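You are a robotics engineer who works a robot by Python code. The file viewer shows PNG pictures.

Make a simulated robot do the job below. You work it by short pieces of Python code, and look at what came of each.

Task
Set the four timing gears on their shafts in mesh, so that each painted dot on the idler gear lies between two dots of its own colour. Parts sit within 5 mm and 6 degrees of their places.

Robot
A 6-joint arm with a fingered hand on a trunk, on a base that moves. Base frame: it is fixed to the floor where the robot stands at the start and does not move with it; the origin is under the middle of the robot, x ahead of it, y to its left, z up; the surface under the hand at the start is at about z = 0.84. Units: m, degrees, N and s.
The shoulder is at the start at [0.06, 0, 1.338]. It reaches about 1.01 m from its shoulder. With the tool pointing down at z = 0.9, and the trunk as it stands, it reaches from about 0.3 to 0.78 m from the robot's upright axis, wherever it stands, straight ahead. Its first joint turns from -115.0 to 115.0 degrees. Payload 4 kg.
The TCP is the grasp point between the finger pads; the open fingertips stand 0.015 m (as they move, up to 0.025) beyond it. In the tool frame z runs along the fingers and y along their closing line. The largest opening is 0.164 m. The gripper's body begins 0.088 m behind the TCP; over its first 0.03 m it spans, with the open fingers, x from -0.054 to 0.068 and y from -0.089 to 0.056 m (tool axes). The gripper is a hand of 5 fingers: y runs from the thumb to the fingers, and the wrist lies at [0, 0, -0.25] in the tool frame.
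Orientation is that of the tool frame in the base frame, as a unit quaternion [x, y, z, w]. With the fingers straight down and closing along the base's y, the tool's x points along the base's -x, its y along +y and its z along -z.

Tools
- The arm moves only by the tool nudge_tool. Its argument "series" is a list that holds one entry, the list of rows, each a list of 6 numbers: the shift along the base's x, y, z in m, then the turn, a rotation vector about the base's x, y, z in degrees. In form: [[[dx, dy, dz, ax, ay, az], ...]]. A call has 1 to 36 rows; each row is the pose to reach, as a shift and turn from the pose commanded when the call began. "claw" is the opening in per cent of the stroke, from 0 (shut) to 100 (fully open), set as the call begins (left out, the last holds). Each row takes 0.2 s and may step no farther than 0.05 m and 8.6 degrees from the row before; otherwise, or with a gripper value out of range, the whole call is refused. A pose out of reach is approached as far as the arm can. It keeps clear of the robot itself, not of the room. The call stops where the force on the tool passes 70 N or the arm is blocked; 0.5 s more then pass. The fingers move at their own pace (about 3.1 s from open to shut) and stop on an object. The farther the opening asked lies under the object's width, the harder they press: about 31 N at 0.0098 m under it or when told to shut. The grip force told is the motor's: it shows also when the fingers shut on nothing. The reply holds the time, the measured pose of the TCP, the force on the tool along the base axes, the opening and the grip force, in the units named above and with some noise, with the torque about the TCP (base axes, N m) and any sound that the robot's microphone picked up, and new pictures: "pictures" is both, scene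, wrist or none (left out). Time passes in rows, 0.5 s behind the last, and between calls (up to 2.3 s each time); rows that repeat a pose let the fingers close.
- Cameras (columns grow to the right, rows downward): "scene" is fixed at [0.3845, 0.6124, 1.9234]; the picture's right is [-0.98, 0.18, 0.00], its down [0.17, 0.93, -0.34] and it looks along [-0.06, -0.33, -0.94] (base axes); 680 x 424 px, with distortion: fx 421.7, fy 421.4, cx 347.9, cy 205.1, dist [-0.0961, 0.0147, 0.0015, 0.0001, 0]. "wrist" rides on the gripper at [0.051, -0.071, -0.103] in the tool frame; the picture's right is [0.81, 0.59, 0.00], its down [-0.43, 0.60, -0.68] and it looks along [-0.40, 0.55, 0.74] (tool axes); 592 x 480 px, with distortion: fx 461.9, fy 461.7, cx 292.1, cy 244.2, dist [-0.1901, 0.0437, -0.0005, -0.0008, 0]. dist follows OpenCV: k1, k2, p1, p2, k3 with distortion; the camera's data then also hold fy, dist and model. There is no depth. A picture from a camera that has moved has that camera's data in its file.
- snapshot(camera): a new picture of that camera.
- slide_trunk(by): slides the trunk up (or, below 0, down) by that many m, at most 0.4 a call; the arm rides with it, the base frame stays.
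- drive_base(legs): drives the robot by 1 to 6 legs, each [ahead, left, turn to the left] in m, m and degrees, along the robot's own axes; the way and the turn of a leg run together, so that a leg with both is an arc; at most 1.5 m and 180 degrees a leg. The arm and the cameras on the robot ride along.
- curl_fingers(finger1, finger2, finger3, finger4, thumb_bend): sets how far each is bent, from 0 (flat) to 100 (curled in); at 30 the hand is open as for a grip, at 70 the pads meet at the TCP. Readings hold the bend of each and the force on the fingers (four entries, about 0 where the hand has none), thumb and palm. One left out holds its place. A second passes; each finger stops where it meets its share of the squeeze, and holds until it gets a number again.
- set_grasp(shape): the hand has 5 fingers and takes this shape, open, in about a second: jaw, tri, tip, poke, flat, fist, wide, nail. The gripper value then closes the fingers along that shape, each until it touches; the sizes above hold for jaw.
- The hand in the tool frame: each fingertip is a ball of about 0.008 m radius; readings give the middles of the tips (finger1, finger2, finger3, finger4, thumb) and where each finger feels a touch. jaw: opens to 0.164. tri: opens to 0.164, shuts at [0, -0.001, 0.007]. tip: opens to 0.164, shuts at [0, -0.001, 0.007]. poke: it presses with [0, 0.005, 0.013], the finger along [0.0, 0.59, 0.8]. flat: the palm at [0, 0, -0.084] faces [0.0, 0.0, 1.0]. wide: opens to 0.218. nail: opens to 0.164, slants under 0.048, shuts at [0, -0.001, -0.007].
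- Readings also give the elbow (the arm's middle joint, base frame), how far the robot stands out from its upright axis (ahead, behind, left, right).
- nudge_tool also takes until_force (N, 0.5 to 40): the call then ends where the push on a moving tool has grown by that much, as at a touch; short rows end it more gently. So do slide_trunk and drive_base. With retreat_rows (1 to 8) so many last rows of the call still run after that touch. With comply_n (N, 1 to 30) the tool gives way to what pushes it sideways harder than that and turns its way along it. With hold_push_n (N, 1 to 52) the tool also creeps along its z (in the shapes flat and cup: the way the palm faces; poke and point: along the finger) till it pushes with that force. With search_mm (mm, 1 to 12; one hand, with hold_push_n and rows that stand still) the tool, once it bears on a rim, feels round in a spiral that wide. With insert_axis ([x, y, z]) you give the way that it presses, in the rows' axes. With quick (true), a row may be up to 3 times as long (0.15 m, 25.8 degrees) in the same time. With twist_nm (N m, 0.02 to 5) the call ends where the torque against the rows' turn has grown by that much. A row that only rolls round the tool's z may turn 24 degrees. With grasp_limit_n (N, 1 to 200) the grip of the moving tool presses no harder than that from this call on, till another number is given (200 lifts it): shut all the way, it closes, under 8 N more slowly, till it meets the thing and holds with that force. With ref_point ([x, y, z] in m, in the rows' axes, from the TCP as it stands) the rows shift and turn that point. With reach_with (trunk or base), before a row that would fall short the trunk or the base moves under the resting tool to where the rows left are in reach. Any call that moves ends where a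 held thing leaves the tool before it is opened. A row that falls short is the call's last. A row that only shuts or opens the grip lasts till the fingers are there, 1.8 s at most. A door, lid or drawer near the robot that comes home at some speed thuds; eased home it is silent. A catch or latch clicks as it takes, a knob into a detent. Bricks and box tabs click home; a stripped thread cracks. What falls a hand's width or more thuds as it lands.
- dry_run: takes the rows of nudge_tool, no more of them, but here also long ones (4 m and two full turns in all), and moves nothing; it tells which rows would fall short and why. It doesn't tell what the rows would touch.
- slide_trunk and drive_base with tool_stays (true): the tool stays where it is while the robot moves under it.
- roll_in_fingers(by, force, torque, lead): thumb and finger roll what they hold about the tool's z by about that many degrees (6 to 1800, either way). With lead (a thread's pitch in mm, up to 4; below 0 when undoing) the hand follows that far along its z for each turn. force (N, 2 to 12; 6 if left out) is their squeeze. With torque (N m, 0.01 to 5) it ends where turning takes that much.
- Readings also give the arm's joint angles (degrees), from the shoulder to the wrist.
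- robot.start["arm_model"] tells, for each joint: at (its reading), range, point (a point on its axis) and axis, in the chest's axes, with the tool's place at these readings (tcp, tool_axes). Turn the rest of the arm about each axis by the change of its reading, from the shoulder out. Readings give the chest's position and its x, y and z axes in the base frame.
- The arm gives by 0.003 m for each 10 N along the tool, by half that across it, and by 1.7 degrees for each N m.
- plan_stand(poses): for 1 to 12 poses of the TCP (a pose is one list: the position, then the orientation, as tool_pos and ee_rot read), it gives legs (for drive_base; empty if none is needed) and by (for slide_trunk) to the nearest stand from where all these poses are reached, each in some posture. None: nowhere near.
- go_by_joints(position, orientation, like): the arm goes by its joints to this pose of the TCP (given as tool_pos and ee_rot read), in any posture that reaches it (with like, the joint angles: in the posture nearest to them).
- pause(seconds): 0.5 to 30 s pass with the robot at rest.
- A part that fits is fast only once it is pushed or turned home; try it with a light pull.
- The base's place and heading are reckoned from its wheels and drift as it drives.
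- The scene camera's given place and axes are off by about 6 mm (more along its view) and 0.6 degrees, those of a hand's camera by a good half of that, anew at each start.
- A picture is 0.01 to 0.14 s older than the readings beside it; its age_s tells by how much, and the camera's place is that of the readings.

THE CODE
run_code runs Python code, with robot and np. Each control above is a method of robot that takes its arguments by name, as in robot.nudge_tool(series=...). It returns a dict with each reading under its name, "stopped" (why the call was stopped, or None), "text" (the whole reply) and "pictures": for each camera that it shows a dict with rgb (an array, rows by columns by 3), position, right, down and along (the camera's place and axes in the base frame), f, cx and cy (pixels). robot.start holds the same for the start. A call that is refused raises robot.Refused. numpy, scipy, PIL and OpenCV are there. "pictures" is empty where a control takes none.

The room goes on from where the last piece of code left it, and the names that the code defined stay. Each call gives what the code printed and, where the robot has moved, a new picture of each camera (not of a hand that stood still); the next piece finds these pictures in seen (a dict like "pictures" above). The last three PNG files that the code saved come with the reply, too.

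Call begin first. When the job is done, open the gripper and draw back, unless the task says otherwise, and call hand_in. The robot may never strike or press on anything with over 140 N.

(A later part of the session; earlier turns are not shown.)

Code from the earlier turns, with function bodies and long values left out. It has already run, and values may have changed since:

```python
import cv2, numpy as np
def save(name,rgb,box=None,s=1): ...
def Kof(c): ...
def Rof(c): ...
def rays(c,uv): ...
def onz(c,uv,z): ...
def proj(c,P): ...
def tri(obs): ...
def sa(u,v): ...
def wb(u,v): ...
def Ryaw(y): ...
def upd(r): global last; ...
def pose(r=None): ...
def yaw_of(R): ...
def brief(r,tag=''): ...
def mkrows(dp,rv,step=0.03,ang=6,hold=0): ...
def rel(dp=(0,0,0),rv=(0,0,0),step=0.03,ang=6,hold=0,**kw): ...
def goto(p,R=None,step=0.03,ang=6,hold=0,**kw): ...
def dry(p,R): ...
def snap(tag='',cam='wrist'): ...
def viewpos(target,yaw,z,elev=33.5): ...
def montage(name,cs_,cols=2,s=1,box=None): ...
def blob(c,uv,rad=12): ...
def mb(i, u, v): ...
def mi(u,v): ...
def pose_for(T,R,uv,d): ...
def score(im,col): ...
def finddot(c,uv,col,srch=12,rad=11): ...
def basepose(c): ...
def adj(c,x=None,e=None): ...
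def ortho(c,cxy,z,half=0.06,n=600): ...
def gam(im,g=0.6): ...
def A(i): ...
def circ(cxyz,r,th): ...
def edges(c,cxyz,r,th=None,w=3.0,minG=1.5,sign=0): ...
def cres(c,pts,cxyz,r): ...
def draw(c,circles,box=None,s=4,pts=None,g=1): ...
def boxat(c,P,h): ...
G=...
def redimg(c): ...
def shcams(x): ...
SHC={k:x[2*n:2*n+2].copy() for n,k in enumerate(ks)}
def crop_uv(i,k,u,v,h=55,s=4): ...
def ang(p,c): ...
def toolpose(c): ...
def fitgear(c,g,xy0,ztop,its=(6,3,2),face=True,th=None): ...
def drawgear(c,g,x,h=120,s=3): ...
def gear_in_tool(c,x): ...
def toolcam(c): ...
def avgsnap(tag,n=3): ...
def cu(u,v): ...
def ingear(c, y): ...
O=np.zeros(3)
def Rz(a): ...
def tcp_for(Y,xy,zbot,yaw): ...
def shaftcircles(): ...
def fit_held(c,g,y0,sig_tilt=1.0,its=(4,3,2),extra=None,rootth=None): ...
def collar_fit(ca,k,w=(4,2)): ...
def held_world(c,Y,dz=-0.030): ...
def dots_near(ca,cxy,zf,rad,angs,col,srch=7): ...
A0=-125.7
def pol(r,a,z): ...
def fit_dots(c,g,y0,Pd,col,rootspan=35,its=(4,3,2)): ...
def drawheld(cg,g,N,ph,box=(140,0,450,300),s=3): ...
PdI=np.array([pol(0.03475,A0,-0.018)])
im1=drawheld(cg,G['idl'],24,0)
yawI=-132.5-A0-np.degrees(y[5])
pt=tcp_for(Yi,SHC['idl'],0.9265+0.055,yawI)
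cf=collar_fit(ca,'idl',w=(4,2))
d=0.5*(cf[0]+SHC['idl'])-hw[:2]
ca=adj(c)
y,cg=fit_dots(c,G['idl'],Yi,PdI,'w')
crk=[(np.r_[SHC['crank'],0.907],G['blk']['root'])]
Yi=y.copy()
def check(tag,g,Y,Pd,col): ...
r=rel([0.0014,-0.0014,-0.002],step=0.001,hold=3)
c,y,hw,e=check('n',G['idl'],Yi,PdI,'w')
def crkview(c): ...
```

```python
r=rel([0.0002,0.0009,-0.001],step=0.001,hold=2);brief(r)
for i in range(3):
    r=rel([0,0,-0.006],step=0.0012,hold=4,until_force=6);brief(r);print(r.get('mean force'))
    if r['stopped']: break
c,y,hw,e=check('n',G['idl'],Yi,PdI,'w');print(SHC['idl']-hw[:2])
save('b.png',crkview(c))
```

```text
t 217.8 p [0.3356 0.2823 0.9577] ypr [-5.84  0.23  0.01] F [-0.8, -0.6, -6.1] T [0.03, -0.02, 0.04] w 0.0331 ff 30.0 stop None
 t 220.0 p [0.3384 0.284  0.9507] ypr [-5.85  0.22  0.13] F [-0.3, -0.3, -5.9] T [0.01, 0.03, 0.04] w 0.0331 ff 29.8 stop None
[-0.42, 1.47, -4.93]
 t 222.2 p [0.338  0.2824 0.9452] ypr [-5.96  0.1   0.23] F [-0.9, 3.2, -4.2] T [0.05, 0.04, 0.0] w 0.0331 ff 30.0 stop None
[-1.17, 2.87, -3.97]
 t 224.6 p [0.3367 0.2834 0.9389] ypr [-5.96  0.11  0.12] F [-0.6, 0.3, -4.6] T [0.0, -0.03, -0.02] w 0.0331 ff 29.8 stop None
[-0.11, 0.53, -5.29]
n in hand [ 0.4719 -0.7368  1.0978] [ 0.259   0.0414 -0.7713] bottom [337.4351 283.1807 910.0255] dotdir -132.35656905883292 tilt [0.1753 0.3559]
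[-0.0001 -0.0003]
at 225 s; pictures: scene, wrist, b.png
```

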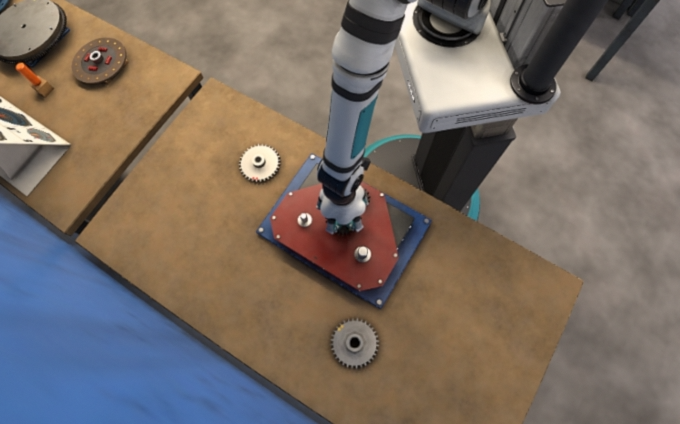

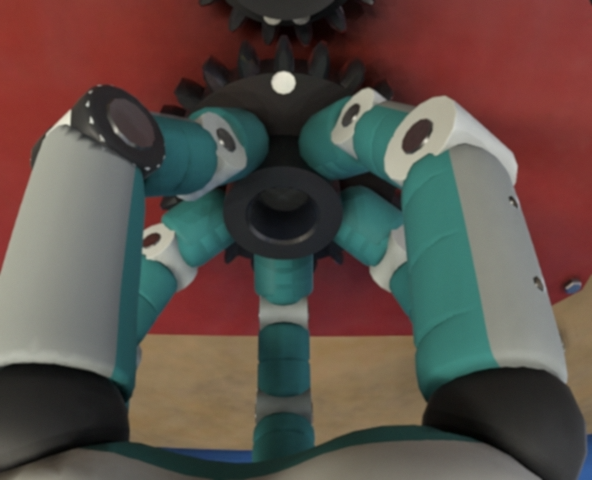

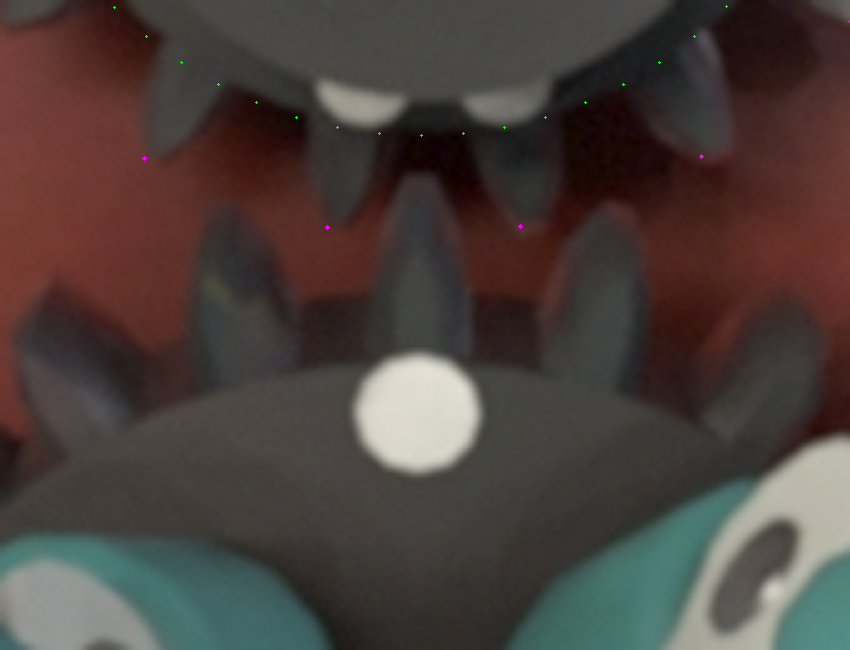

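```python
r=rel([0,0,-0.006],[0,0,-0.5],step=0.001,hold=4,until_force=6);brief(r);print(r.get('mean force'))
if not r['stopped']:
    r=rel([0,0,-0.006],step=0.001,hold=4,until_force=6);brief(r);print(r.get('mean force'))
if not r['stopped']:
    r=rel([0,0,-0.008],step=0.0006,hold=4,until_force=8);brief(r);print(r.get('mean force'))
r=upd(robot.pause(seconds=1));brief(r)
c,y,hw,e=check('n',G['idl'],Yi,PdI,'w');print(SHC['idl']-hw[:2])
save('b.png',crkview(c))
```

```text
t 226.8 p [0.3373 0.2843 0.9341] ypr [-6.19  0.22  0.24] F [-1.5, 3.2, -4.3] T [0.08, 0.0, 0.01] w 0.0333 ff 30.4 stop None
[-1.96, 3.77, -3.71]
 t 229.0 p [0.3376 0.2842 0.927 ] ypr [-6.19  0.22  0.13] F [0.8, 0.6, -4.6] T [0.01, 0.0, 0.01] w 0.033 ff 30.0 stop None
[0.71, -0.1, -4.82]
 t 232.1 p [0.3364 0.2831 0.9232] ypr [-6.19  0.22  0.13] F [-1.1, 0.8, -3.4] T [0.03, -0.03, 0.0] w 0.033 ff 30.1 stop stopped in row 13: the force on the tool changed by as much as was asked; the commanded pose now lies on the row's line, as far along as the tool got
None
 t 233.1 p [0.3366 0.2831 0.9232] ypr [-6.19  0.22  0.13] F [-0.9, 0.8, -4.8] T [0.03, 0.02, 0.0] w 0.033 ff 29.9 stop None
n in hand [ 0.476  -0.7615  0.9331] [ 0.179   0.0965 -1.1164] bottom [337.6977 282.6364 894.7429] dotdir -133.05543206794772 tilt [0.2695 0.2492]
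[-0.0004  0.0003]
at 233 s; pictures: scene, wrist, b.png
```

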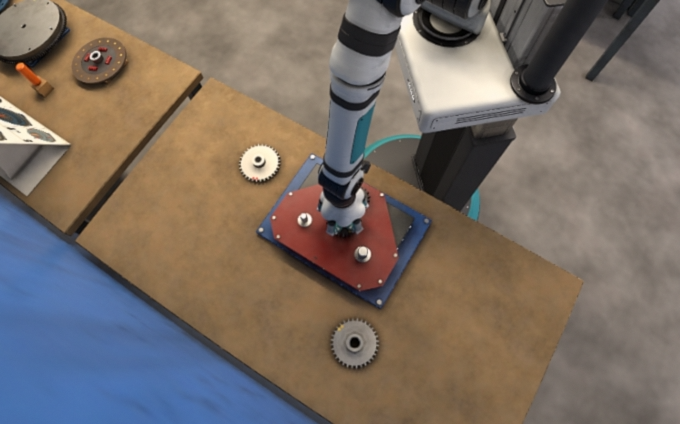

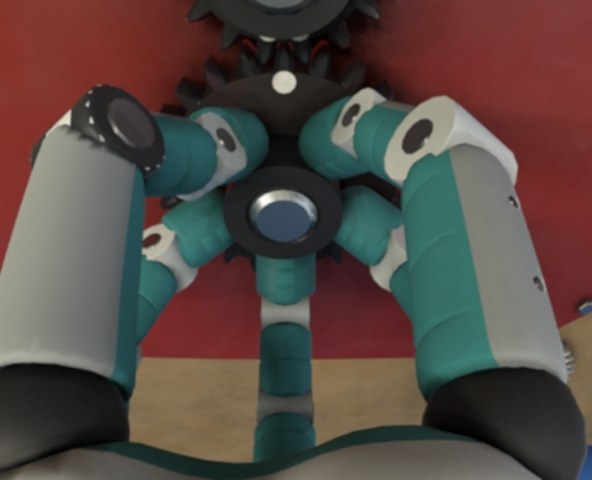

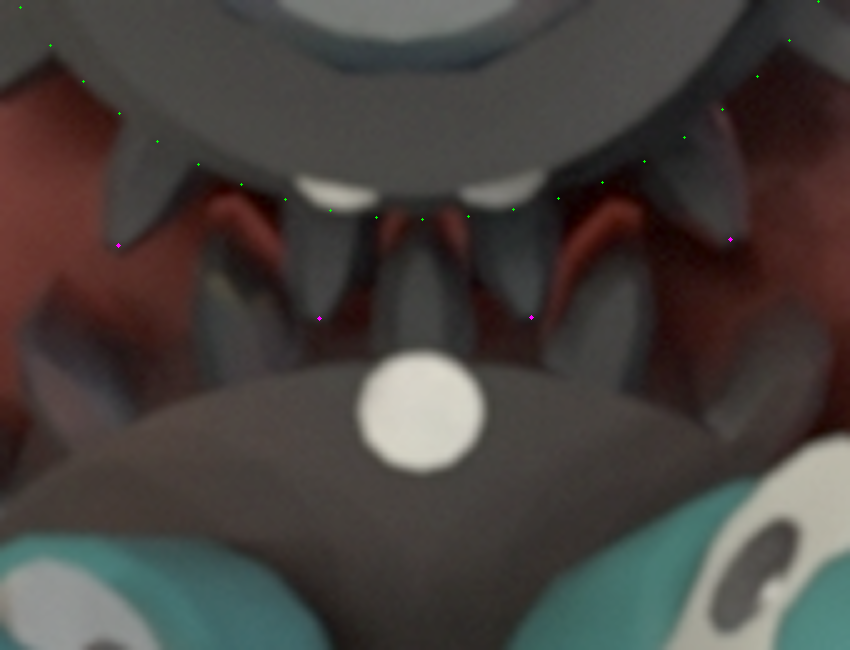

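```python
r=rel([0,0,-0.0025],step=0.0007,hold=5);brief(r);print(r.get('mean force'))
r=rel([0,0,0.0008],step=0.0007,hold=3);brief(r);print(r.get('mean force'))
r=rel(hold=8,claw=36);brief(r);print(r['finger forces'])
r=rel([0,0,0.06],step=0.008,hold=1);brief(r)
r=goto([0.345,0.285,0.99],-110,claw=80,hold=3);brief(r)
c=avgsnap('idl_look',2);ca=adj(c)
x,q=fitgear(ca,G['idl'],SHC['idl'],0.925);print(x,q)
for a,col in [(-132.5,'w'),(-12.5,'r'),(107.5,'y')]:
    print(col,dots_near(ca,x[:2],x[2]-0.018,0.03475,[a],col))
save('a.png',drawgear(ca,G['idl'],x,h=150))
```

```text
t 234.9 p [0.3369 0.283  0.9229] ypr [-6.19  0.22  0.24] F [-0.2, 4.1, 4.0] T [0.0, 0.03, 0.02] w 0.033 ff 30.2 stop None
[-0.67, 3.1, 3.43]
 t 236.0 p [0.3363 0.283  0.923 ] ypr [-6.19  0.22  0.24] F [1.1, 3.0, 0.7] T [0.01, 0.0, 0.0] w 0.033 ff 30.0 stop None
[0.55, 2.97, 1.12]
 t 239.8 p [0.336  0.2833 0.9234] ypr [-6.19  0.22  0.13] F [0.5, 0.6, 0.7] T [0.0, 0.0, -0.01] w 0.0611 ff 0.0 stop None
[0.0, 0.0, 0.2, 0.0, 0.0, 0.1]
 t 241.8 p [0.3372 0.2825 0.9828] ypr [-6.19  0.22  0.13] F [0.2, 0.6, 0.1] T [0.01, -0.01, 0.01] w 0.0611 ff 0.1 stop None
 t 246.1 p [0.3445 0.2859 0.9889] ypr [-110.2     0.03   -0.16] F [-1.6, 0.9, 0.5] T [0.01, -0.01, -0.01] w 0.1301 ff 0.1 stop None
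[0.3373 0.2827 0.9251] 0.09720343251340066
w [(np.float64(-132.4718299873296), np.float64(34.843861589250515), np.float64(159.0177375954466), array([0.3138, 0.257 , 0.9071]))]
r [(np.float64(-13.13737606435023), np.float64(34.90404963722089), np.float64(141.4810412072241), array([0.3713, 0.2747, 0.9071]))]
y [(np.float64(107.15542666353723), np.float64(34.63273655449471), np.float64(225.9855779139799), array([0.3271, 0.3158, 0.9071]))]
at 246 s; pictures: scene, wrist, a.png
```

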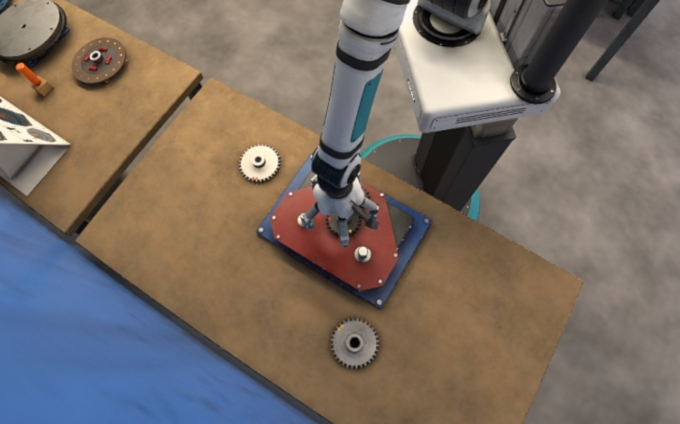

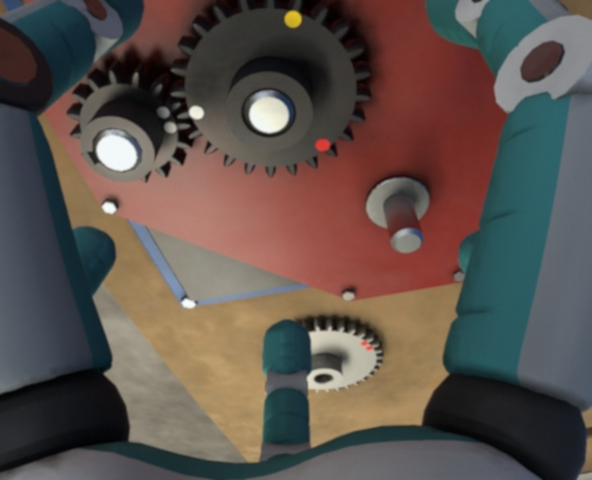

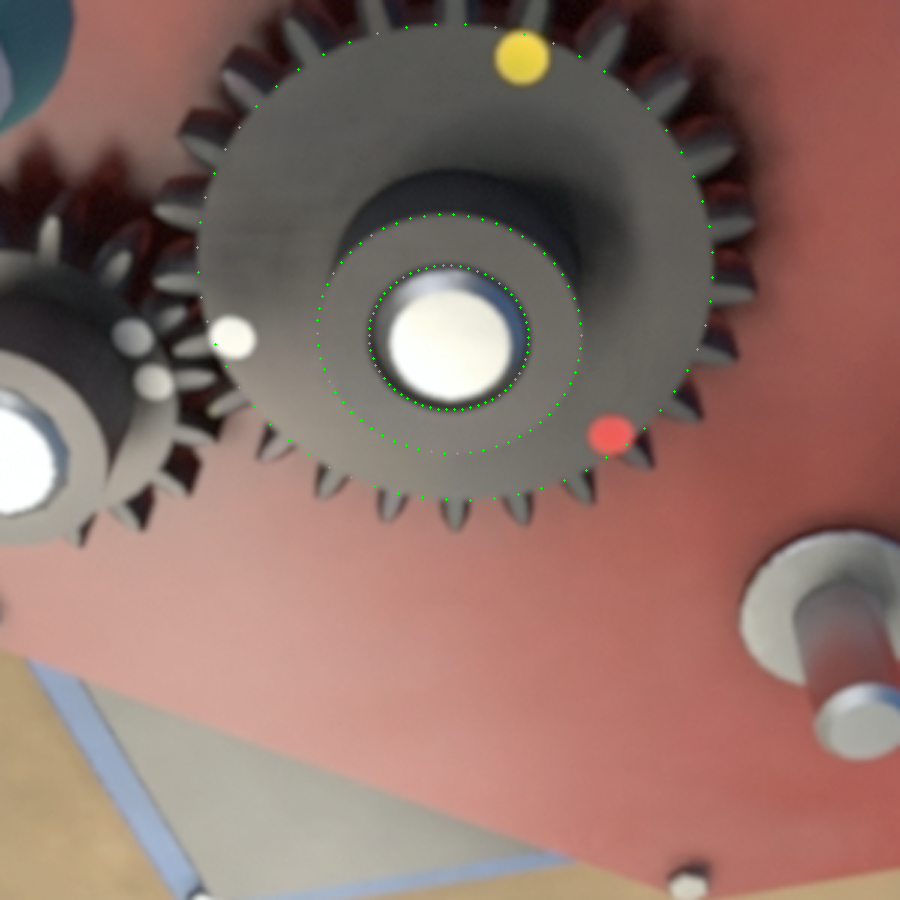

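```python
gr=G['red']['c']
r=goto([0.36,0.27,1.01],-115,claw=42);brief(r)
r=goto([gr[0],gr[1],1.0],-164.9);brief(r)
r=goto([gr[0],gr[1],0.90],-164.9,hold=3);brief(r)
c=snap('pre_red');ca=adj(c)
x,q=fitgear(ca,G['red'],gr,0.8691);print(x,q,toolpose(c)[0])
d=x-toolpose(c)[0];print(d)
r=rel([d[0]*0.7,d[1]*0.7,d[2]-0.0016],step=0.008,hold=3,until_force=5);brief(r)
c=snap('pre_red2');ca=adj(c)
x,q=fitgear(ca,G['red'],gr,0.8691);print(x,q,x-toolpose(c)[0])
save('a.png',drawgear(ca,G['red'],x,h=150))
```

```text
t 247.0 p [0.3611 0.2678 1.0103] ypr [-115.16   -0.29    0.18] F [0.5, -0.2, -0.5] T [0.03, -0.01, 0.01] w 0.105 ff 0.0 stop None
 t 249.9 p [0.5354 0.0601 1.0016] ypr [-164.49    0.11   -0.02] F [-0.1, 0.0, -0.1] T [-0.02, -0.05, -0.02] w 0.068 ff 0.1 stop None
 t 251.5 p [0.5327 0.0565 0.8986] ypr [-165.3    -0.03   -0.23] F [-0.3, -0.1, 1.0] T [0.0, 0.01, -0.01] w 0.068 ff 0.1 stop None
[0.5348 0.0571 0.8703] 0.08322327659641972 [0.5325 0.0571 0.8985]
[ 0.0023  0.     -0.0282]
 t 254.1 p [0.5379 0.0559 0.8669] ypr [-165.3    -0.03   -0.23] F [-0.8, -1.0, 3.4] T [0.0, 0.08, 0.01] w 0.0684 ff 0.0 stop None
[0.5349 0.0569 0.869 ] 0.09663334935428904 [-0.0017  0.0006  0.0011]
at 254 s; pictures: scene, wrist, a.png
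```

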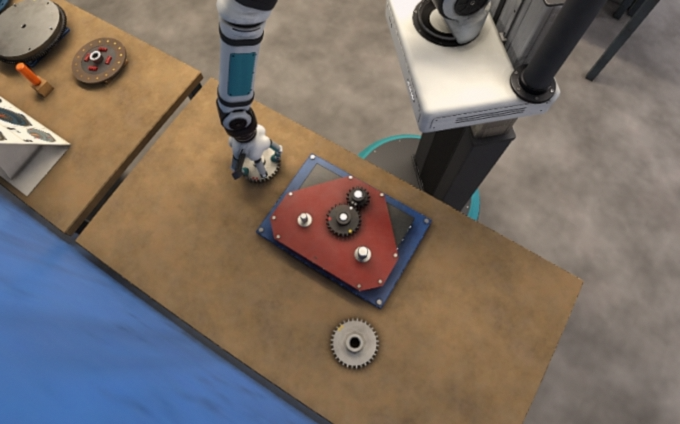

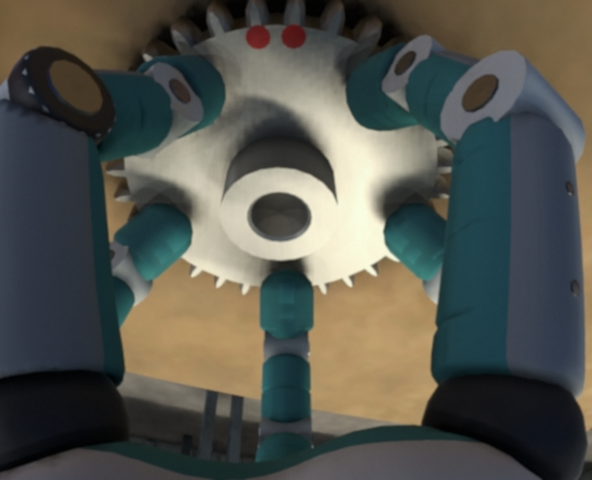

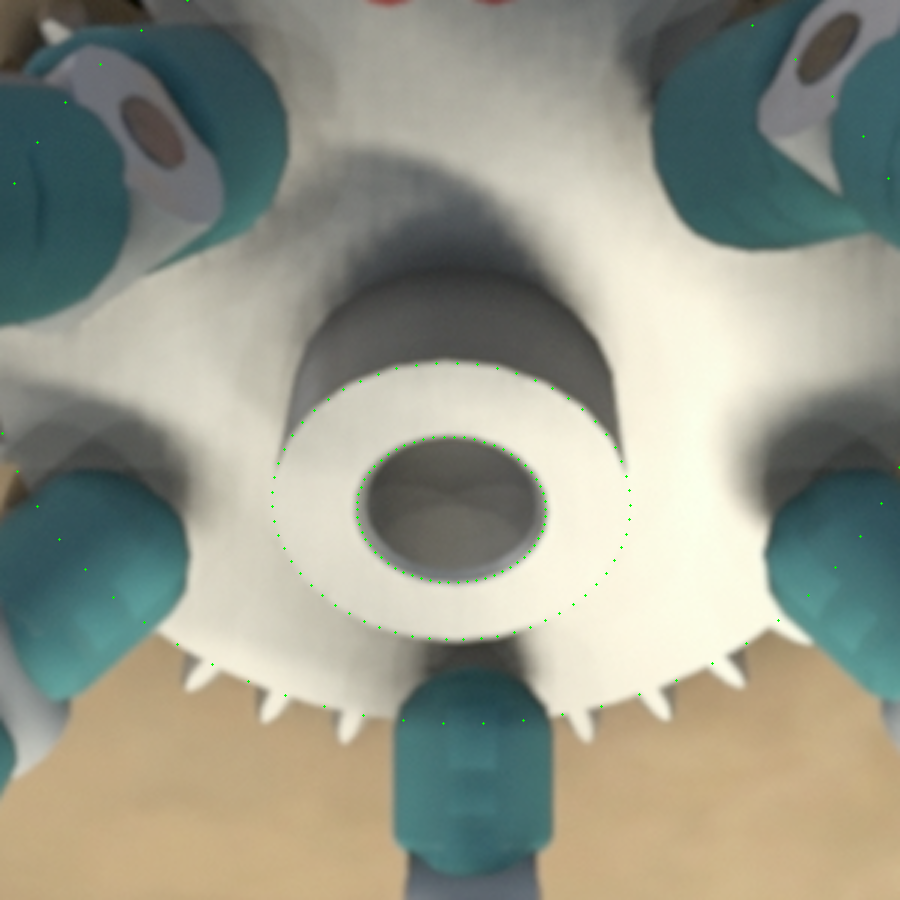

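```python
r=rel([-0.0012,0.0004,0.0012],step=0.001,hold=3);brief(r);print(r['mean force'])
r=rel(hold=16,claw=0,grasp_limit_n=30);brief(r);print(r['fingertips'],r['finger forces'])
r=rel([0,0,0.03],step=0.005,hold=6);brief(r);print(r['mean force'],r['fingertips'],r['finger forces'])
c=avgsnap('lift_red',2)
PdC=np.array([pol(0.04864,A0-5.625,-0.018),pol(0.04864,A0+5.625,-0.018)])
y,cg=fit_dots(c,G['red'],np.r_[0.000,-0.001,0.001,0,0,0],PdC,'r',its=(7,4,2));print(y[:3]*1000,np.degrees(y[3:]))
Yr=y.copy();save('a.png',drawheld(cg,G['red'],32,5.625,box=(100,0,480,320)))
```

```text
t 255.2 p [0.5334 0.056  0.8677] ypr [-165.3    -0.03   -0.23] F [-0.4, 0.3, 0.1] T [0.0, 0.02, 0.0] w 0.0687 ff 0.0 stop None
[-0.02, 0.12, 0.15]
 t 260.2 p [0.5351 0.0576 0.8688] ypr [-165.3    -0.14   -0.21] F [-2.7, 1.1, 0.0] T [-0.02, -0.02, -0.01] w 0.0311 ff 30.1 stop None
[[0.0222, -0.0057, 0.0063], [0.0133, 0.018, 0.0059], [-0.0144, 0.0173, 0.0062], [-0.0204, -0.006, 0.0065], [-0.0002, -0.0208, 0.0055]] [27.2, 26.8, 26.7, 24.2, 28.5, 0.0]
 t 262.7 p [0.5339 0.0577 0.8984] ypr [-165.3    -0.01   -0.11] F [-0.5, -0.7, -7.9] T [-0.03, 0.0, 0.02] w 0.031 ff 30.5 stop None
[0.14, -0.1, -9.06] [[0.0222, -0.0057, 0.0063], [0.0133, 0.018, 0.0059], [-0.0132, 0.0182, 0.0059], [-0.0204, -0.006, 0.0065], [-0.0002, -0.0208, 0.0055]] [28.1, 28.0, 27.3, 23.4, 28.5, 0.0]
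[-1.3195  0.7357  0.5813] [-0.0064 -0.9239  1.0376]
at 263 s; pictures: scene, wrist, a.png
```

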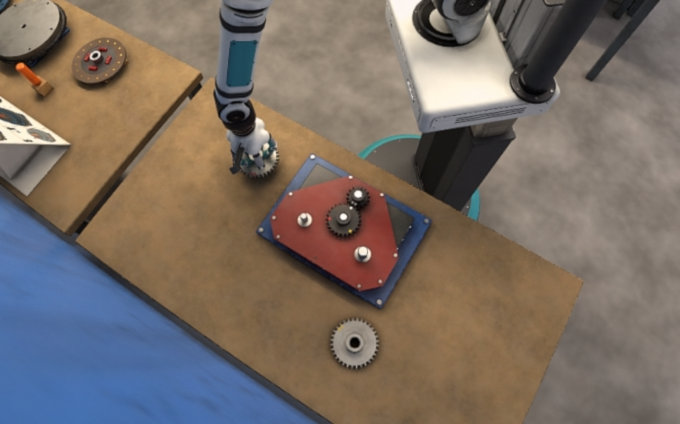

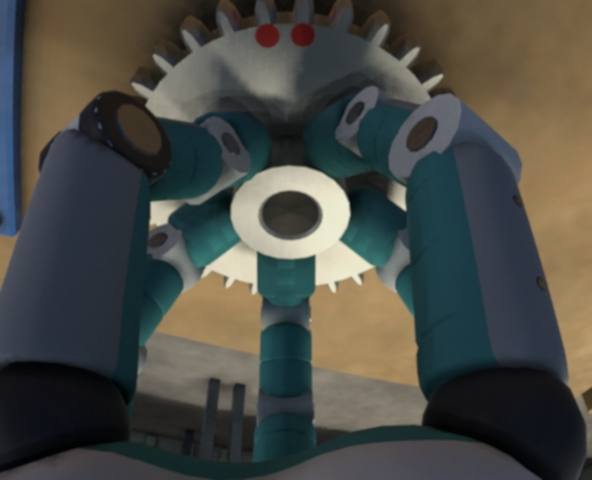

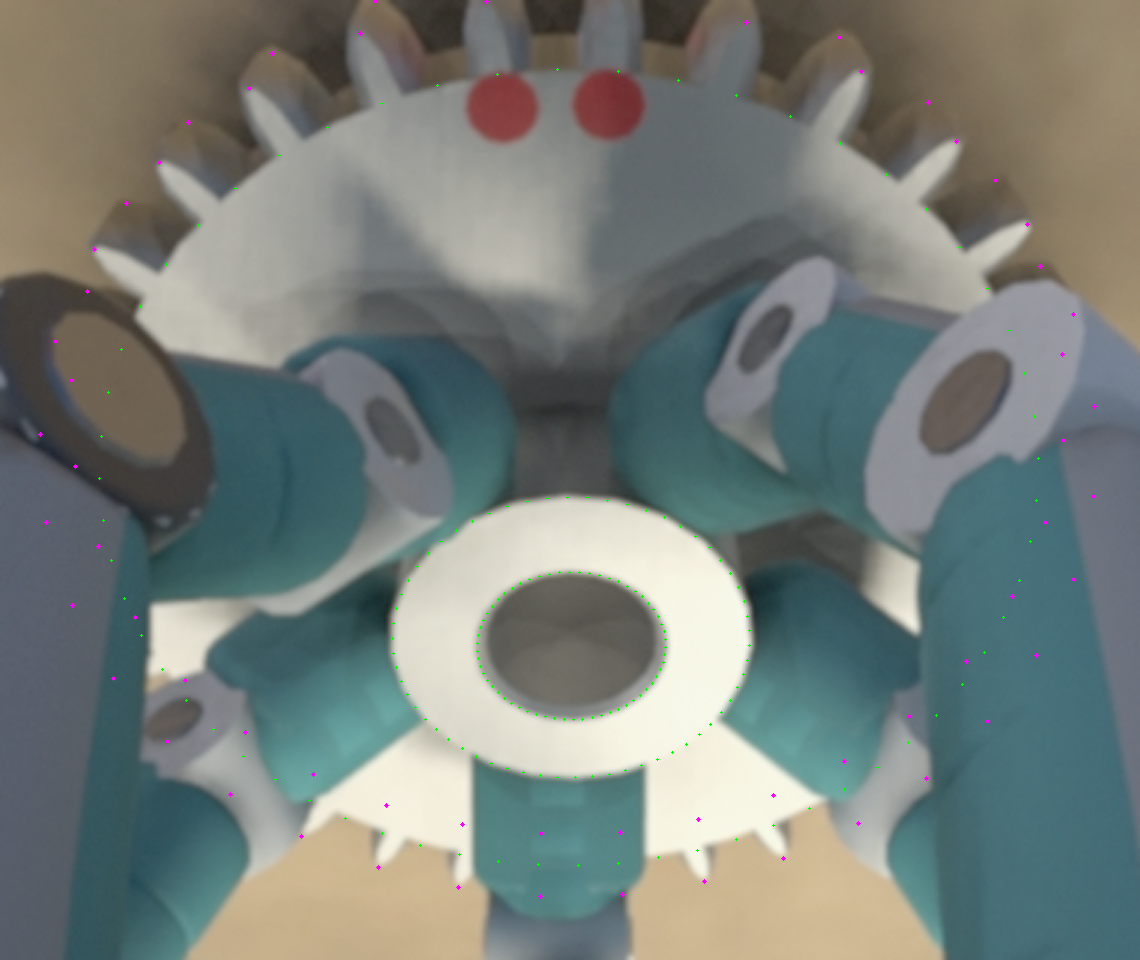

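```python
def fit_dots(c,g,y0,Pd,col,rootspan=35,its=(4,3,2)):
    t=ingear(toolcam(c),y0);uv=[finddot(c,u,col,8,15)[0] for u in proj(t,Pd)]
    y0=np.array(y0)
    th=np.r_[np.arange(-rootspan,rootspan+.1,1.5),np.arange(180+15,180+35,1.),np.arange(180-35,180-15,1.)]
    return fit_held(c,g,y0,3.0,its,extra=(Pd,np.array(uv)),rootth=np.radians(A0+th))
y,cg=fit_dots(c,G['red'],Yr,PdC,'r');print(y[:3]*1000,np.degrees(y[3:]));Yr=y.copy()
tgtR=168.15
yawR=tgtR-360-A0-np.degrees(Yr[5]);print(yawR)
r=goto([0.533,0.06,1.01],-165);brief(r)
pt=tcp_for(Yr,SHC['red'],0.9265+0.04,yawR);print(pt)
r=goto(pt+[0,0,0.015],yawR,hold=2,ang=4);brief(r)
r=goto(pt,yawR,step=0.01,hold=3);brief(r)
c,y,hw,e=check('n',G['red'],Yr,PdC,'r');print(SHC['red']-hw[:2]);Yr=y.copy()
```

```text
[-1.2999  0.7621  0.5719] [-0.2991 -0.4911  1.0972]
-67.24719585486002
 t 264.0 p [0.5333 0.0611 1.0122] ypr [-165.3    -0.01   -0.11] F [-0.1, 0.7, -8.2] T [-0.02, 0.03, -0.01] w 0.031 ff 29.7 stop None
[0.4326 0.261  0.9959]
 t 270.0 p [0.4316 0.2608 1.008 ] ypr [-66.84   0.44  -0.26] F [0.3, -0.8, -9.1] T [-0.02, 0.0, -0.05] w 0.031 ff 29.8 stop None
 t 271.1 p [0.4328 0.2601 0.9979] ypr [-67.32  -0.06   0.1 ] F [-0.4, -0.2, -9.1] T [-0.01, -0.03, 0.02] w 0.031 ff 30.1 stop None
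n in hand [-1.2174  0.6545  0.4741] [-0.3028 -0.0195  1.2279] bottom [433.2694 262.1062 968.904 ] dotdir -191.77000601299355 tilt [ 0.1341 -0.0038]
[-0.0005  0.0001]
at 271 s; pictures: scene, wrist
```

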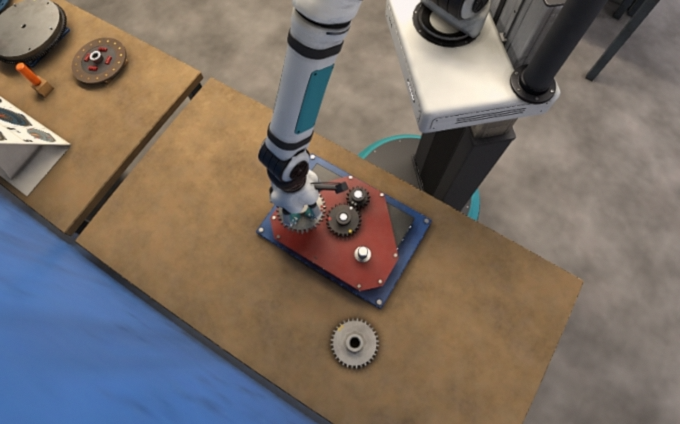

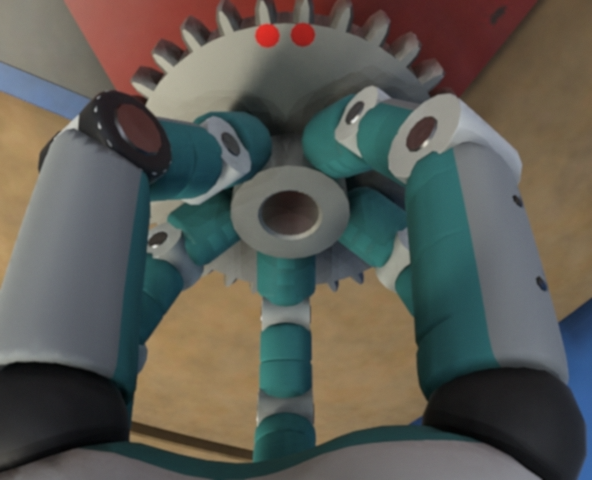

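```python
r=rel([-0.0003,0.0,0.9305-hw[2]],step=0.008,hold=3);brief(r)
c,y,hw,e=check('n',G['red'],Yr,PdC,'r');d=SHC['red']-hw[:2];print(d)
r=rel([d[0]*0.6,d[1]*0.6,0.9285-hw[2]],step=0.001,hold=3,until_force=5);brief(r)
c,y,hw,e=check('n',G['red'],Yr,PdC,'r');d=SHC['red']-hw[:2];print(d)
```

```text
t 272.8 p [0.4321 0.2579 0.9593] ypr [-67.32  -0.06   0.1 ] F [0.2, -0.6, -8.4] T [0.01, -0.01, 0.01] w 0.031 ff 30.4 stop None
n in hand [-1.2274  0.6425  0.4898] [-0.2949 -0.005   1.2601] bottom [431.9674 260.1505 929.9081] dotdir -191.75502594746825 tilt [ 0.2117 -0.0061]
[0.0008 0.002 ]
 t 274.0 p [0.4344 0.2601 0.9577] ypr [-67.32  -0.06   0.1 ] F [0.0, 1.0, -8.9] T [-0.03, 0.02, -0.01] w 0.0311 ff 30.0 stop None
n in hand [-1.1785  0.6994  0.3855] [-0.235   0.1217  1.3547] bottom [434.5171 261.3299 928.6198] dotdir -191.68880230395183 tilt [0.1699 0.0996]
[-0.0018  0.0009]
at 274 s; pictures: scene, wrist
```

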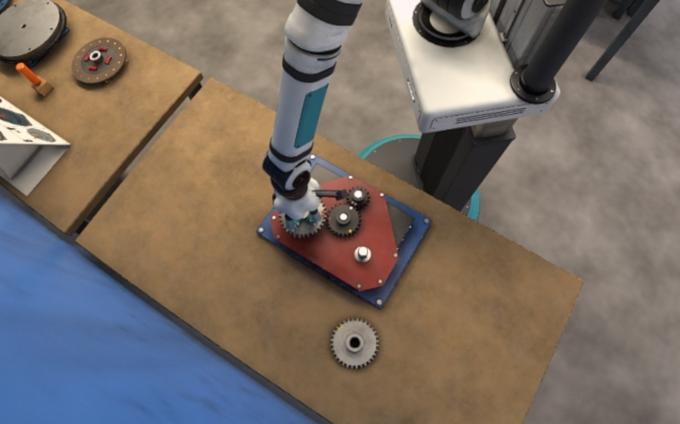

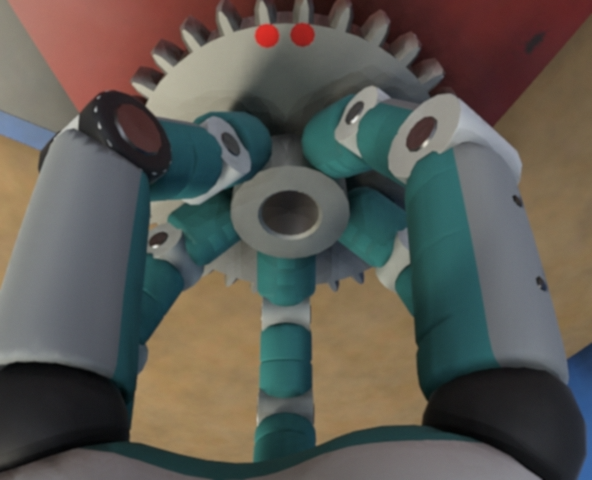

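```python
r=rel([-0.0009,0.0004,0],step=0.001,hold=2);brief(r)
for i in range(3):
    r=rel([0,0,-0.006],step=0.0012,hold=4,until_force=7);brief(r);print(r.get('mean force'))
    if r['stopped']: break
c,y,hw,e=check('n',G['red'],Yr,PdC,'r');print(SHC['red']-hw[:2])
def meshview(c,a0):
    ca=adj(c)
    return draw(ca,[(np.r_[SHC['idl'],0.907],G['idl']['root'])],(190,0,380,80),6,g=0.7,pts=proj(ca,[np.r_[SHC['idl'],0]+pol(0.0442,a0+15*i,0.907) for i in range(-3,4)]))
save('b.png',meshview(c,-12.8))
```

```text
t 274.9 p [0.4344 0.2605 0.9585] ypr [-67.32  -0.06   0.1 ] F [0.4, -0.2, -8.3] T [-0.02, 0.01, 0.02] w 0.0311 ff 29.7 stop None
 t 277.1 p [0.4326 0.2611 0.951 ] ypr [-67.32  -0.16   0.03] F [0.4, -0.6, -8.5] T [-0.06, -0.01, -0.05] w 0.031 ff 29.7 stop None
[1.21, -0.76, -9.0]
 t 279.3 p [0.4333 0.261  0.9456] ypr [-67.32  -0.1   -0.06] F [0.7, -0.5, -9.8] T [-0.03, 0.03, 0.01] w 0.031 ff 29.8 stop None
[0.59, -0.27, -8.87]
 t 281.5 p [0.4327 0.2611 0.939 ] ypr [-67.32  -0.16   0.03] F [1.7, -2.0, -9.3] T [-0.04, 0.0, -0.01] w 0.031 ff 29.7 stop None
[1.25, -1.47, -8.5]
n in hand [-1.0802  0.7037  0.3487] [-0.0787  0.1901  1.3039] bottom [433.1833 262.5439 909.842 ] dotdir -191.7283924867117 tilt [0.034  0.1872]
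[-0.0004 -0.0003]
at 282 s; pictures: scene, wrist, b.png
```

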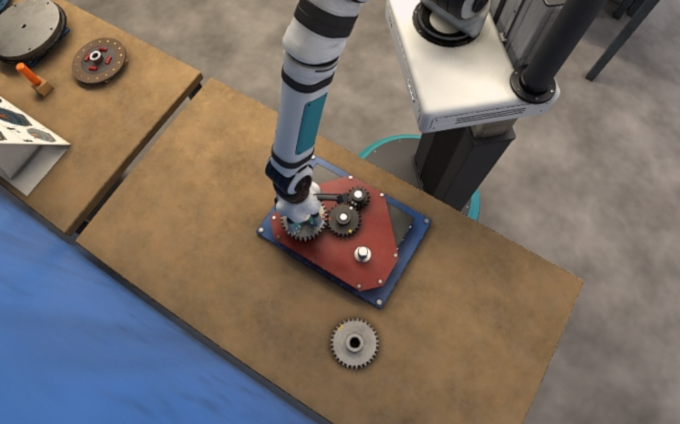

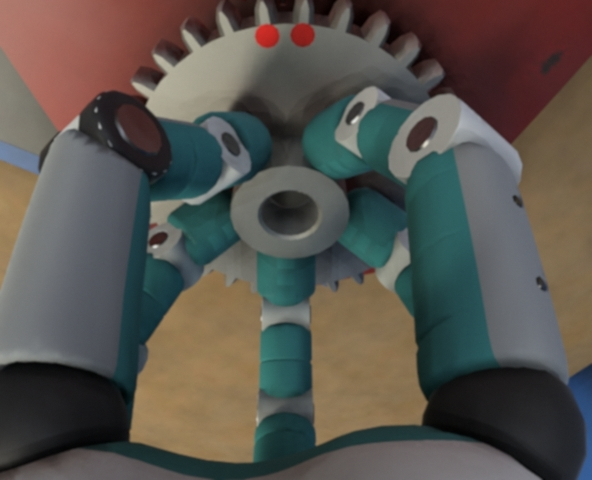

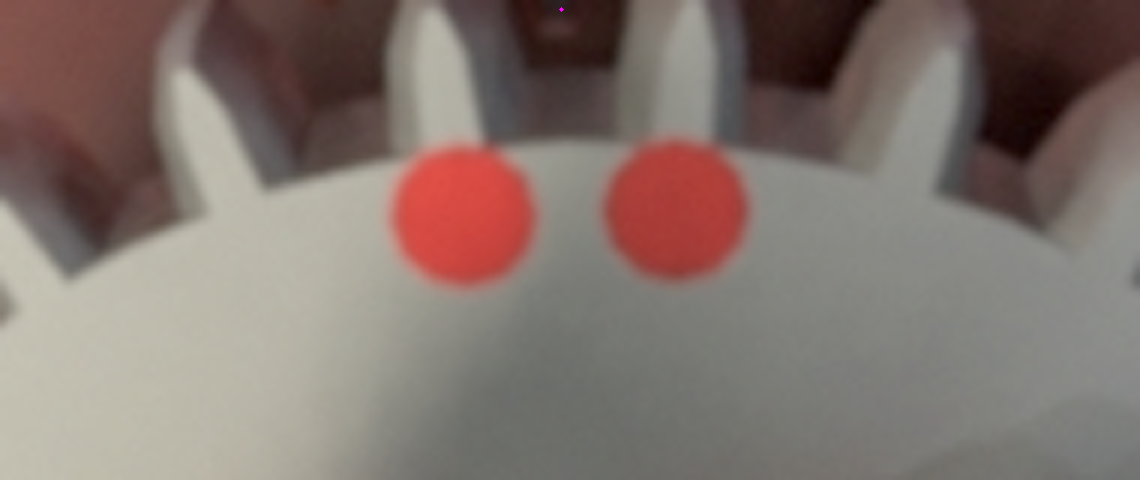

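```python
r=rel([0.0002,-0.0003,-0.006],[0,0,0.1],step=0.001,hold=4,until_force=7);brief(r);print(r.get('mean force'))
if not r['stopped']:
    r=rel([0,0,-0.006],step=0.001,hold=4,until_force=7);brief(r);print(r.get('mean force'))
if not r['stopped']:
    r=rel([0,0,-0.008],step=0.0006,hold=4,until_force=10);brief(r);print(r.get('mean force'))
r=upd(robot.pause(seconds=1));brief(r)
c,y,hw,e=check('n',G['red'],Yr,PdC,'r');print(SHC['red']-hw[:2])
save('b.png',meshview(c,-12.8))
```

```text
t 283.9 p [0.4341 0.2605 0.9336] ypr [-67.32  -0.06   0.1 ] F [-0.7, 0.3, -8.9] T [-0.03, 0.03, -0.01] w 0.031 ff 30.4 stop None
[-0.12, 0.07, -9.09]
 t 286.1 p [0.433  0.2606 0.928 ] ypr [-67.32  -0.1   -0.06] F [-0.5, 0.4, -9.2] T [-0.03, 0.0, 0.01] w 0.031 ff 30.2 stop None
[-0.3, -0.24, -8.84]
 t 288.9 p [0.4328 0.2609 0.9239] ypr [-67.32  -0.1   -0.06] F [0.9, -0.1, -5.8] T [-0.05, 0.01, -0.01] w 0.0311 ff 29.9 stop stopped in row 11: the force on the tool changed by as much as was asked; the commanded pose now lies on the row's line, as far along as the tool got
None
 t 289.9 p [0.4328 0.2609 0.9239] ypr [-67.32  -0.1   -0.06] F [2.4, -0.6, -7.4] T [-0.03, -0.01, -0.03] w 0.0311 ff 30.0 stop None
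n in hand [-1.0217  0.7206  0.2156] [-0.0607  0.1282  1.5552] bottom [433.3744 262.2062 895.184 ] dotdir -191.48024139921705 tilt [-0.0179  0.0529]
[-0.0006 -0.    ]
at 290 s; pictures: scene, wrist, b.png
```

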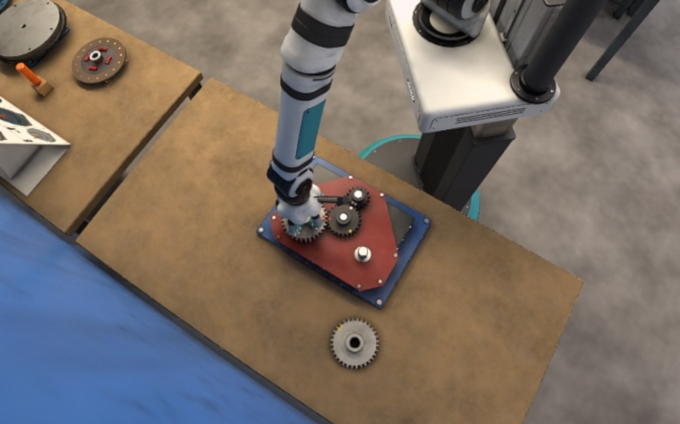

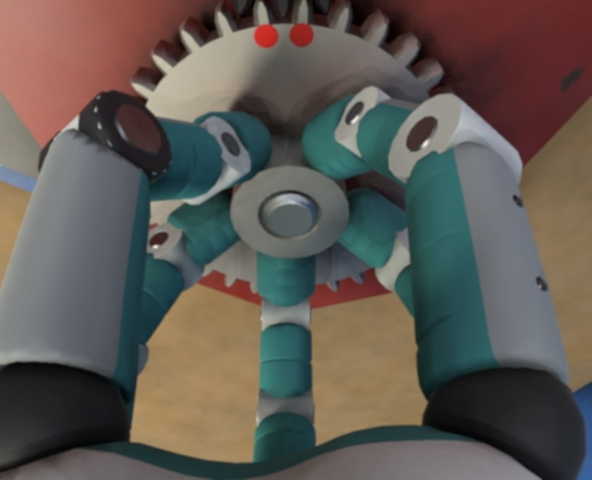

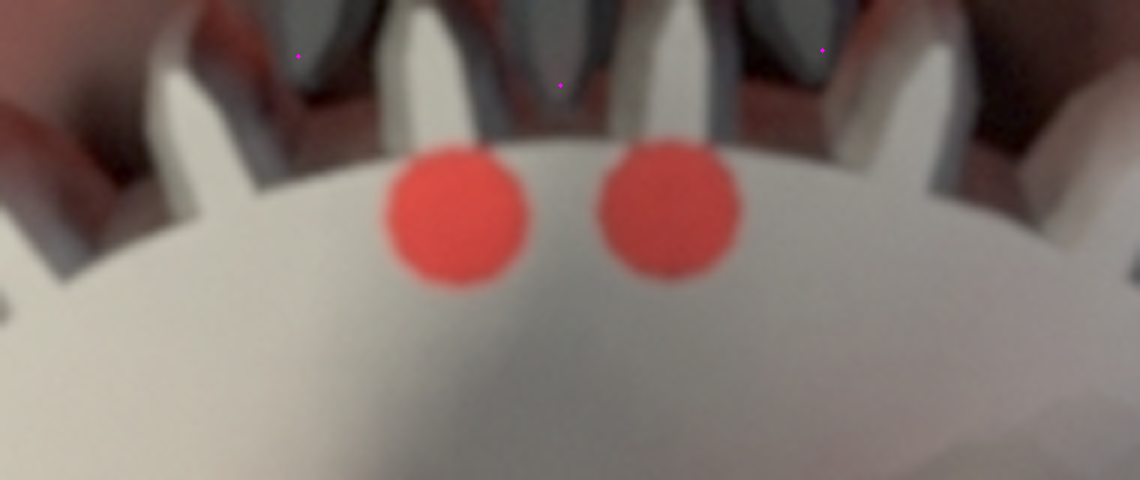

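```python
r=rel([0,0,-0.003],step=0.0007,hold=5);brief(r);print(r.get('mean force'))
r=rel(hold=8,claw=36);brief(r);print(r['finger forces'])
r=rel([0,0,0.06],step=0.008,hold=1);brief(r)
r=goto([0.365,0.30,1.01],-140,claw=90,hold=3);brief(r)
c=avgsnap('red_look',2);ca=adj(c)
x,q=fitgear(ca,G['idl'],SHC['idl'],0.925);print(x,q)
for a,col in [(-132.5,'w'),(-12.5,'r'),(107.5,'y')]:
    print(col,dots_near(ca,x[:2],x[2]-0.018,0.03475,[a],col))
save('a.png',gam(c['rgb'],0.8),(60,0,520,320),3)
```

```text
t 292.3 p [0.4329 0.2608 0.9237] ypr [-67.41  -0.16   0.03] F [0.8, 3.0, -1.9] T [-0.07, -0.02, -0.02] w 0.0308 ff 30.0 stop None
[1.16, 2.19, -1.93]
 t 296.1 p [0.4323 0.261  0.9244] ypr [-67.32  -0.19   0.29] F [-0.1, -0.2, 0.0] T [0.0, -0.01, -0.01] w 0.0592 ff 0.1 stop None
[0.0, 0.1, 0.0, 0.1, 0.1, 0.1]
 t 298.1 p [0.4335 0.2615 0.983 ] ypr [-67.32  -0.19   0.29] F [-0.3, -0.6, 0.1] T [0.0, -0.03, -0.01] w 0.0592 ff 0.0 stop None
 t 301.4 p [0.3644 0.2999 1.0085] ypr [-140.12   -0.03    0.25] F [0.3, -0.3, -0.4] T [-0.03, -0.01, 0.01] w 0.1475 ff 0.0 stop None
[0.3373 0.2834 0.9255] 0.13427648500516018
w [(np.float64(-132.72022641760037), np.float64(34.87863826487501), np.float64(106.24463452572576), array([0.3136, 0.2578, 0.9075]))]
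r [(np.float64(-13.399946608053916), np.float64(34.64846583544943), np.float64(121.59827287934075), array([0.371 , 0.2754, 0.9075]))]
y [(np.float64(107.28581627054278), np.float64(34.53694802870281), np.float64(166.38359829120276), array([0.327 , 0.3164, 0.9075]))]
at 301 s; pictures: scene, wrist, a.png
```

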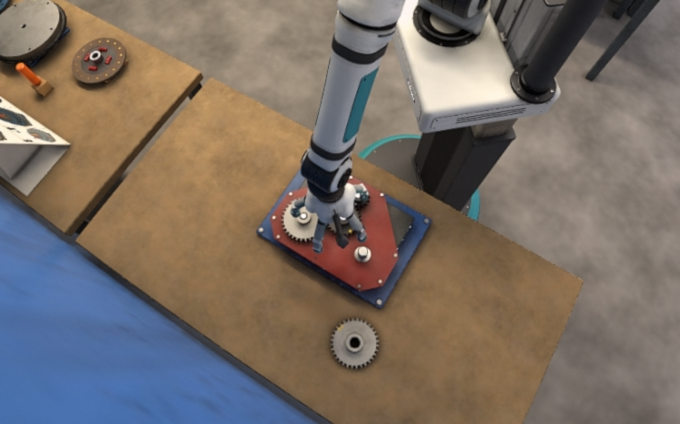

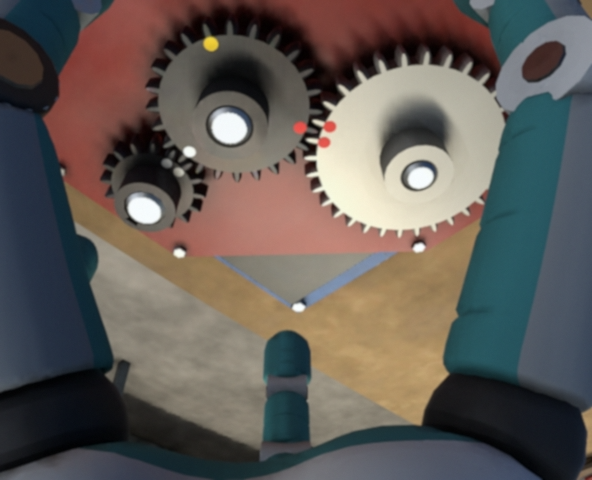

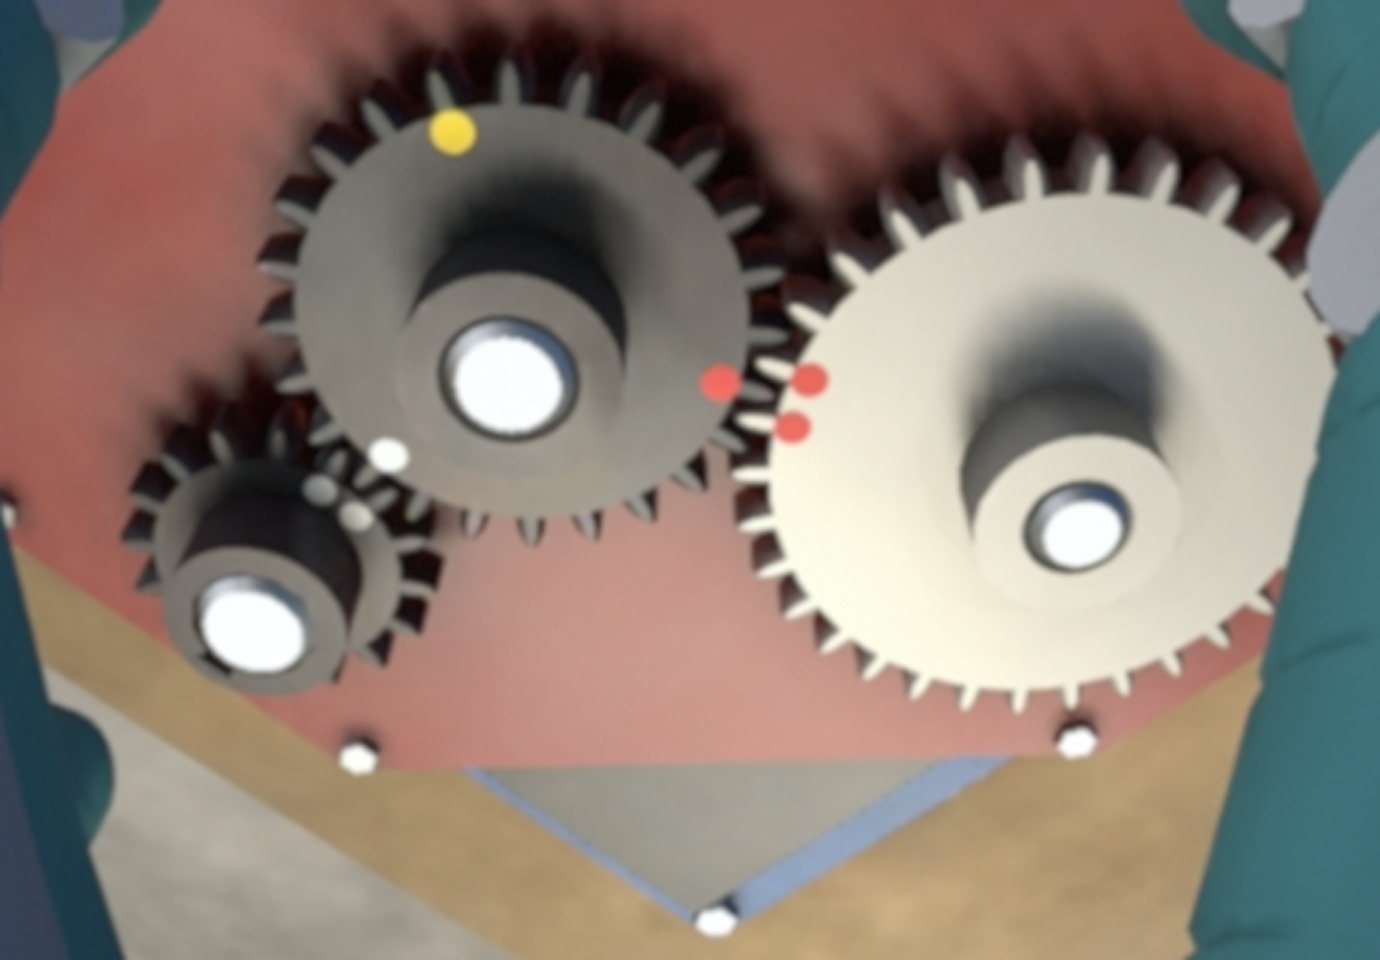

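```python
gy=G['yel']['c']
r=goto([0.365,0.44,1.01],-35,claw=44);brief(r)
r=goto([gy[0],gy[1],1.0],68.9);brief(r)
r=goto([gy[0],gy[1],0.90],68.9,hold=3);brief(r)
c=snap('pre_yel');ca=adj(c)
x,q=fitgear(ca,G['yel'],gy,0.8691);print(x,q,toolpose(c)[0])
d=x-toolpose(c)[0];print(d)
r=rel([d[0]*0.6,d[1]*0.6,d[2]+0.0003],step=0.008,hold=3,until_force=5);brief(r);print(r.get('mean force'))
c=snap('pre_yel2');ca=adj(c)
x,q=fitgear(ca,G['yel'],gy,0.8691);print(x,q,x-toolpose(c)[0])
save('a.png',drawgear(ca,G['yel'],x,h=150))
```

```text
t 305.4 p [0.3658 0.4412 1.0091] ypr [-34.8   -0.18  -0.18] F [0.2, 0.1, 0.9] T [0.01, 0.0, 0.01] w 0.0726 ff 0.0 stop None
 t 309.7 p [0.3638 0.5738 1.0008] ypr [68.81  0.38  0.15] F [-0.7, -0.4, 0.4] T [-0.02, 0.01, 0.02] w 0.0726 ff 0.1 stop None
 t 311.1 p [0.3681 0.5776 0.9031] ypr [68.81 -0.13 -0.19] F [-0.6, -0.9, 0.6] T [0.0, 0.01, 0.0] w 0.0726 ff 0.0 stop None
[0.3658 0.5762 0.8698] 0.0660883434285553 [0.3669 0.578  0.903 ]
[-0.0011 -0.0018 -0.0332]
 t 313.2 p [0.3666 0.5757 0.8676] ypr [68.81 -0.13 -0.19] F [1.1, 0.4, 1.5] T [-0.02, 0.01, 0.03] w 0.0726 ff 0.1 stop None
[-0.16, 0.05, 0.82]
[0.366  0.5764 0.8691] 0.08124193594487296 [-0.0005 -0.0004  0.0012]
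at 313 s; pictures: scene, wrist, a.png
```

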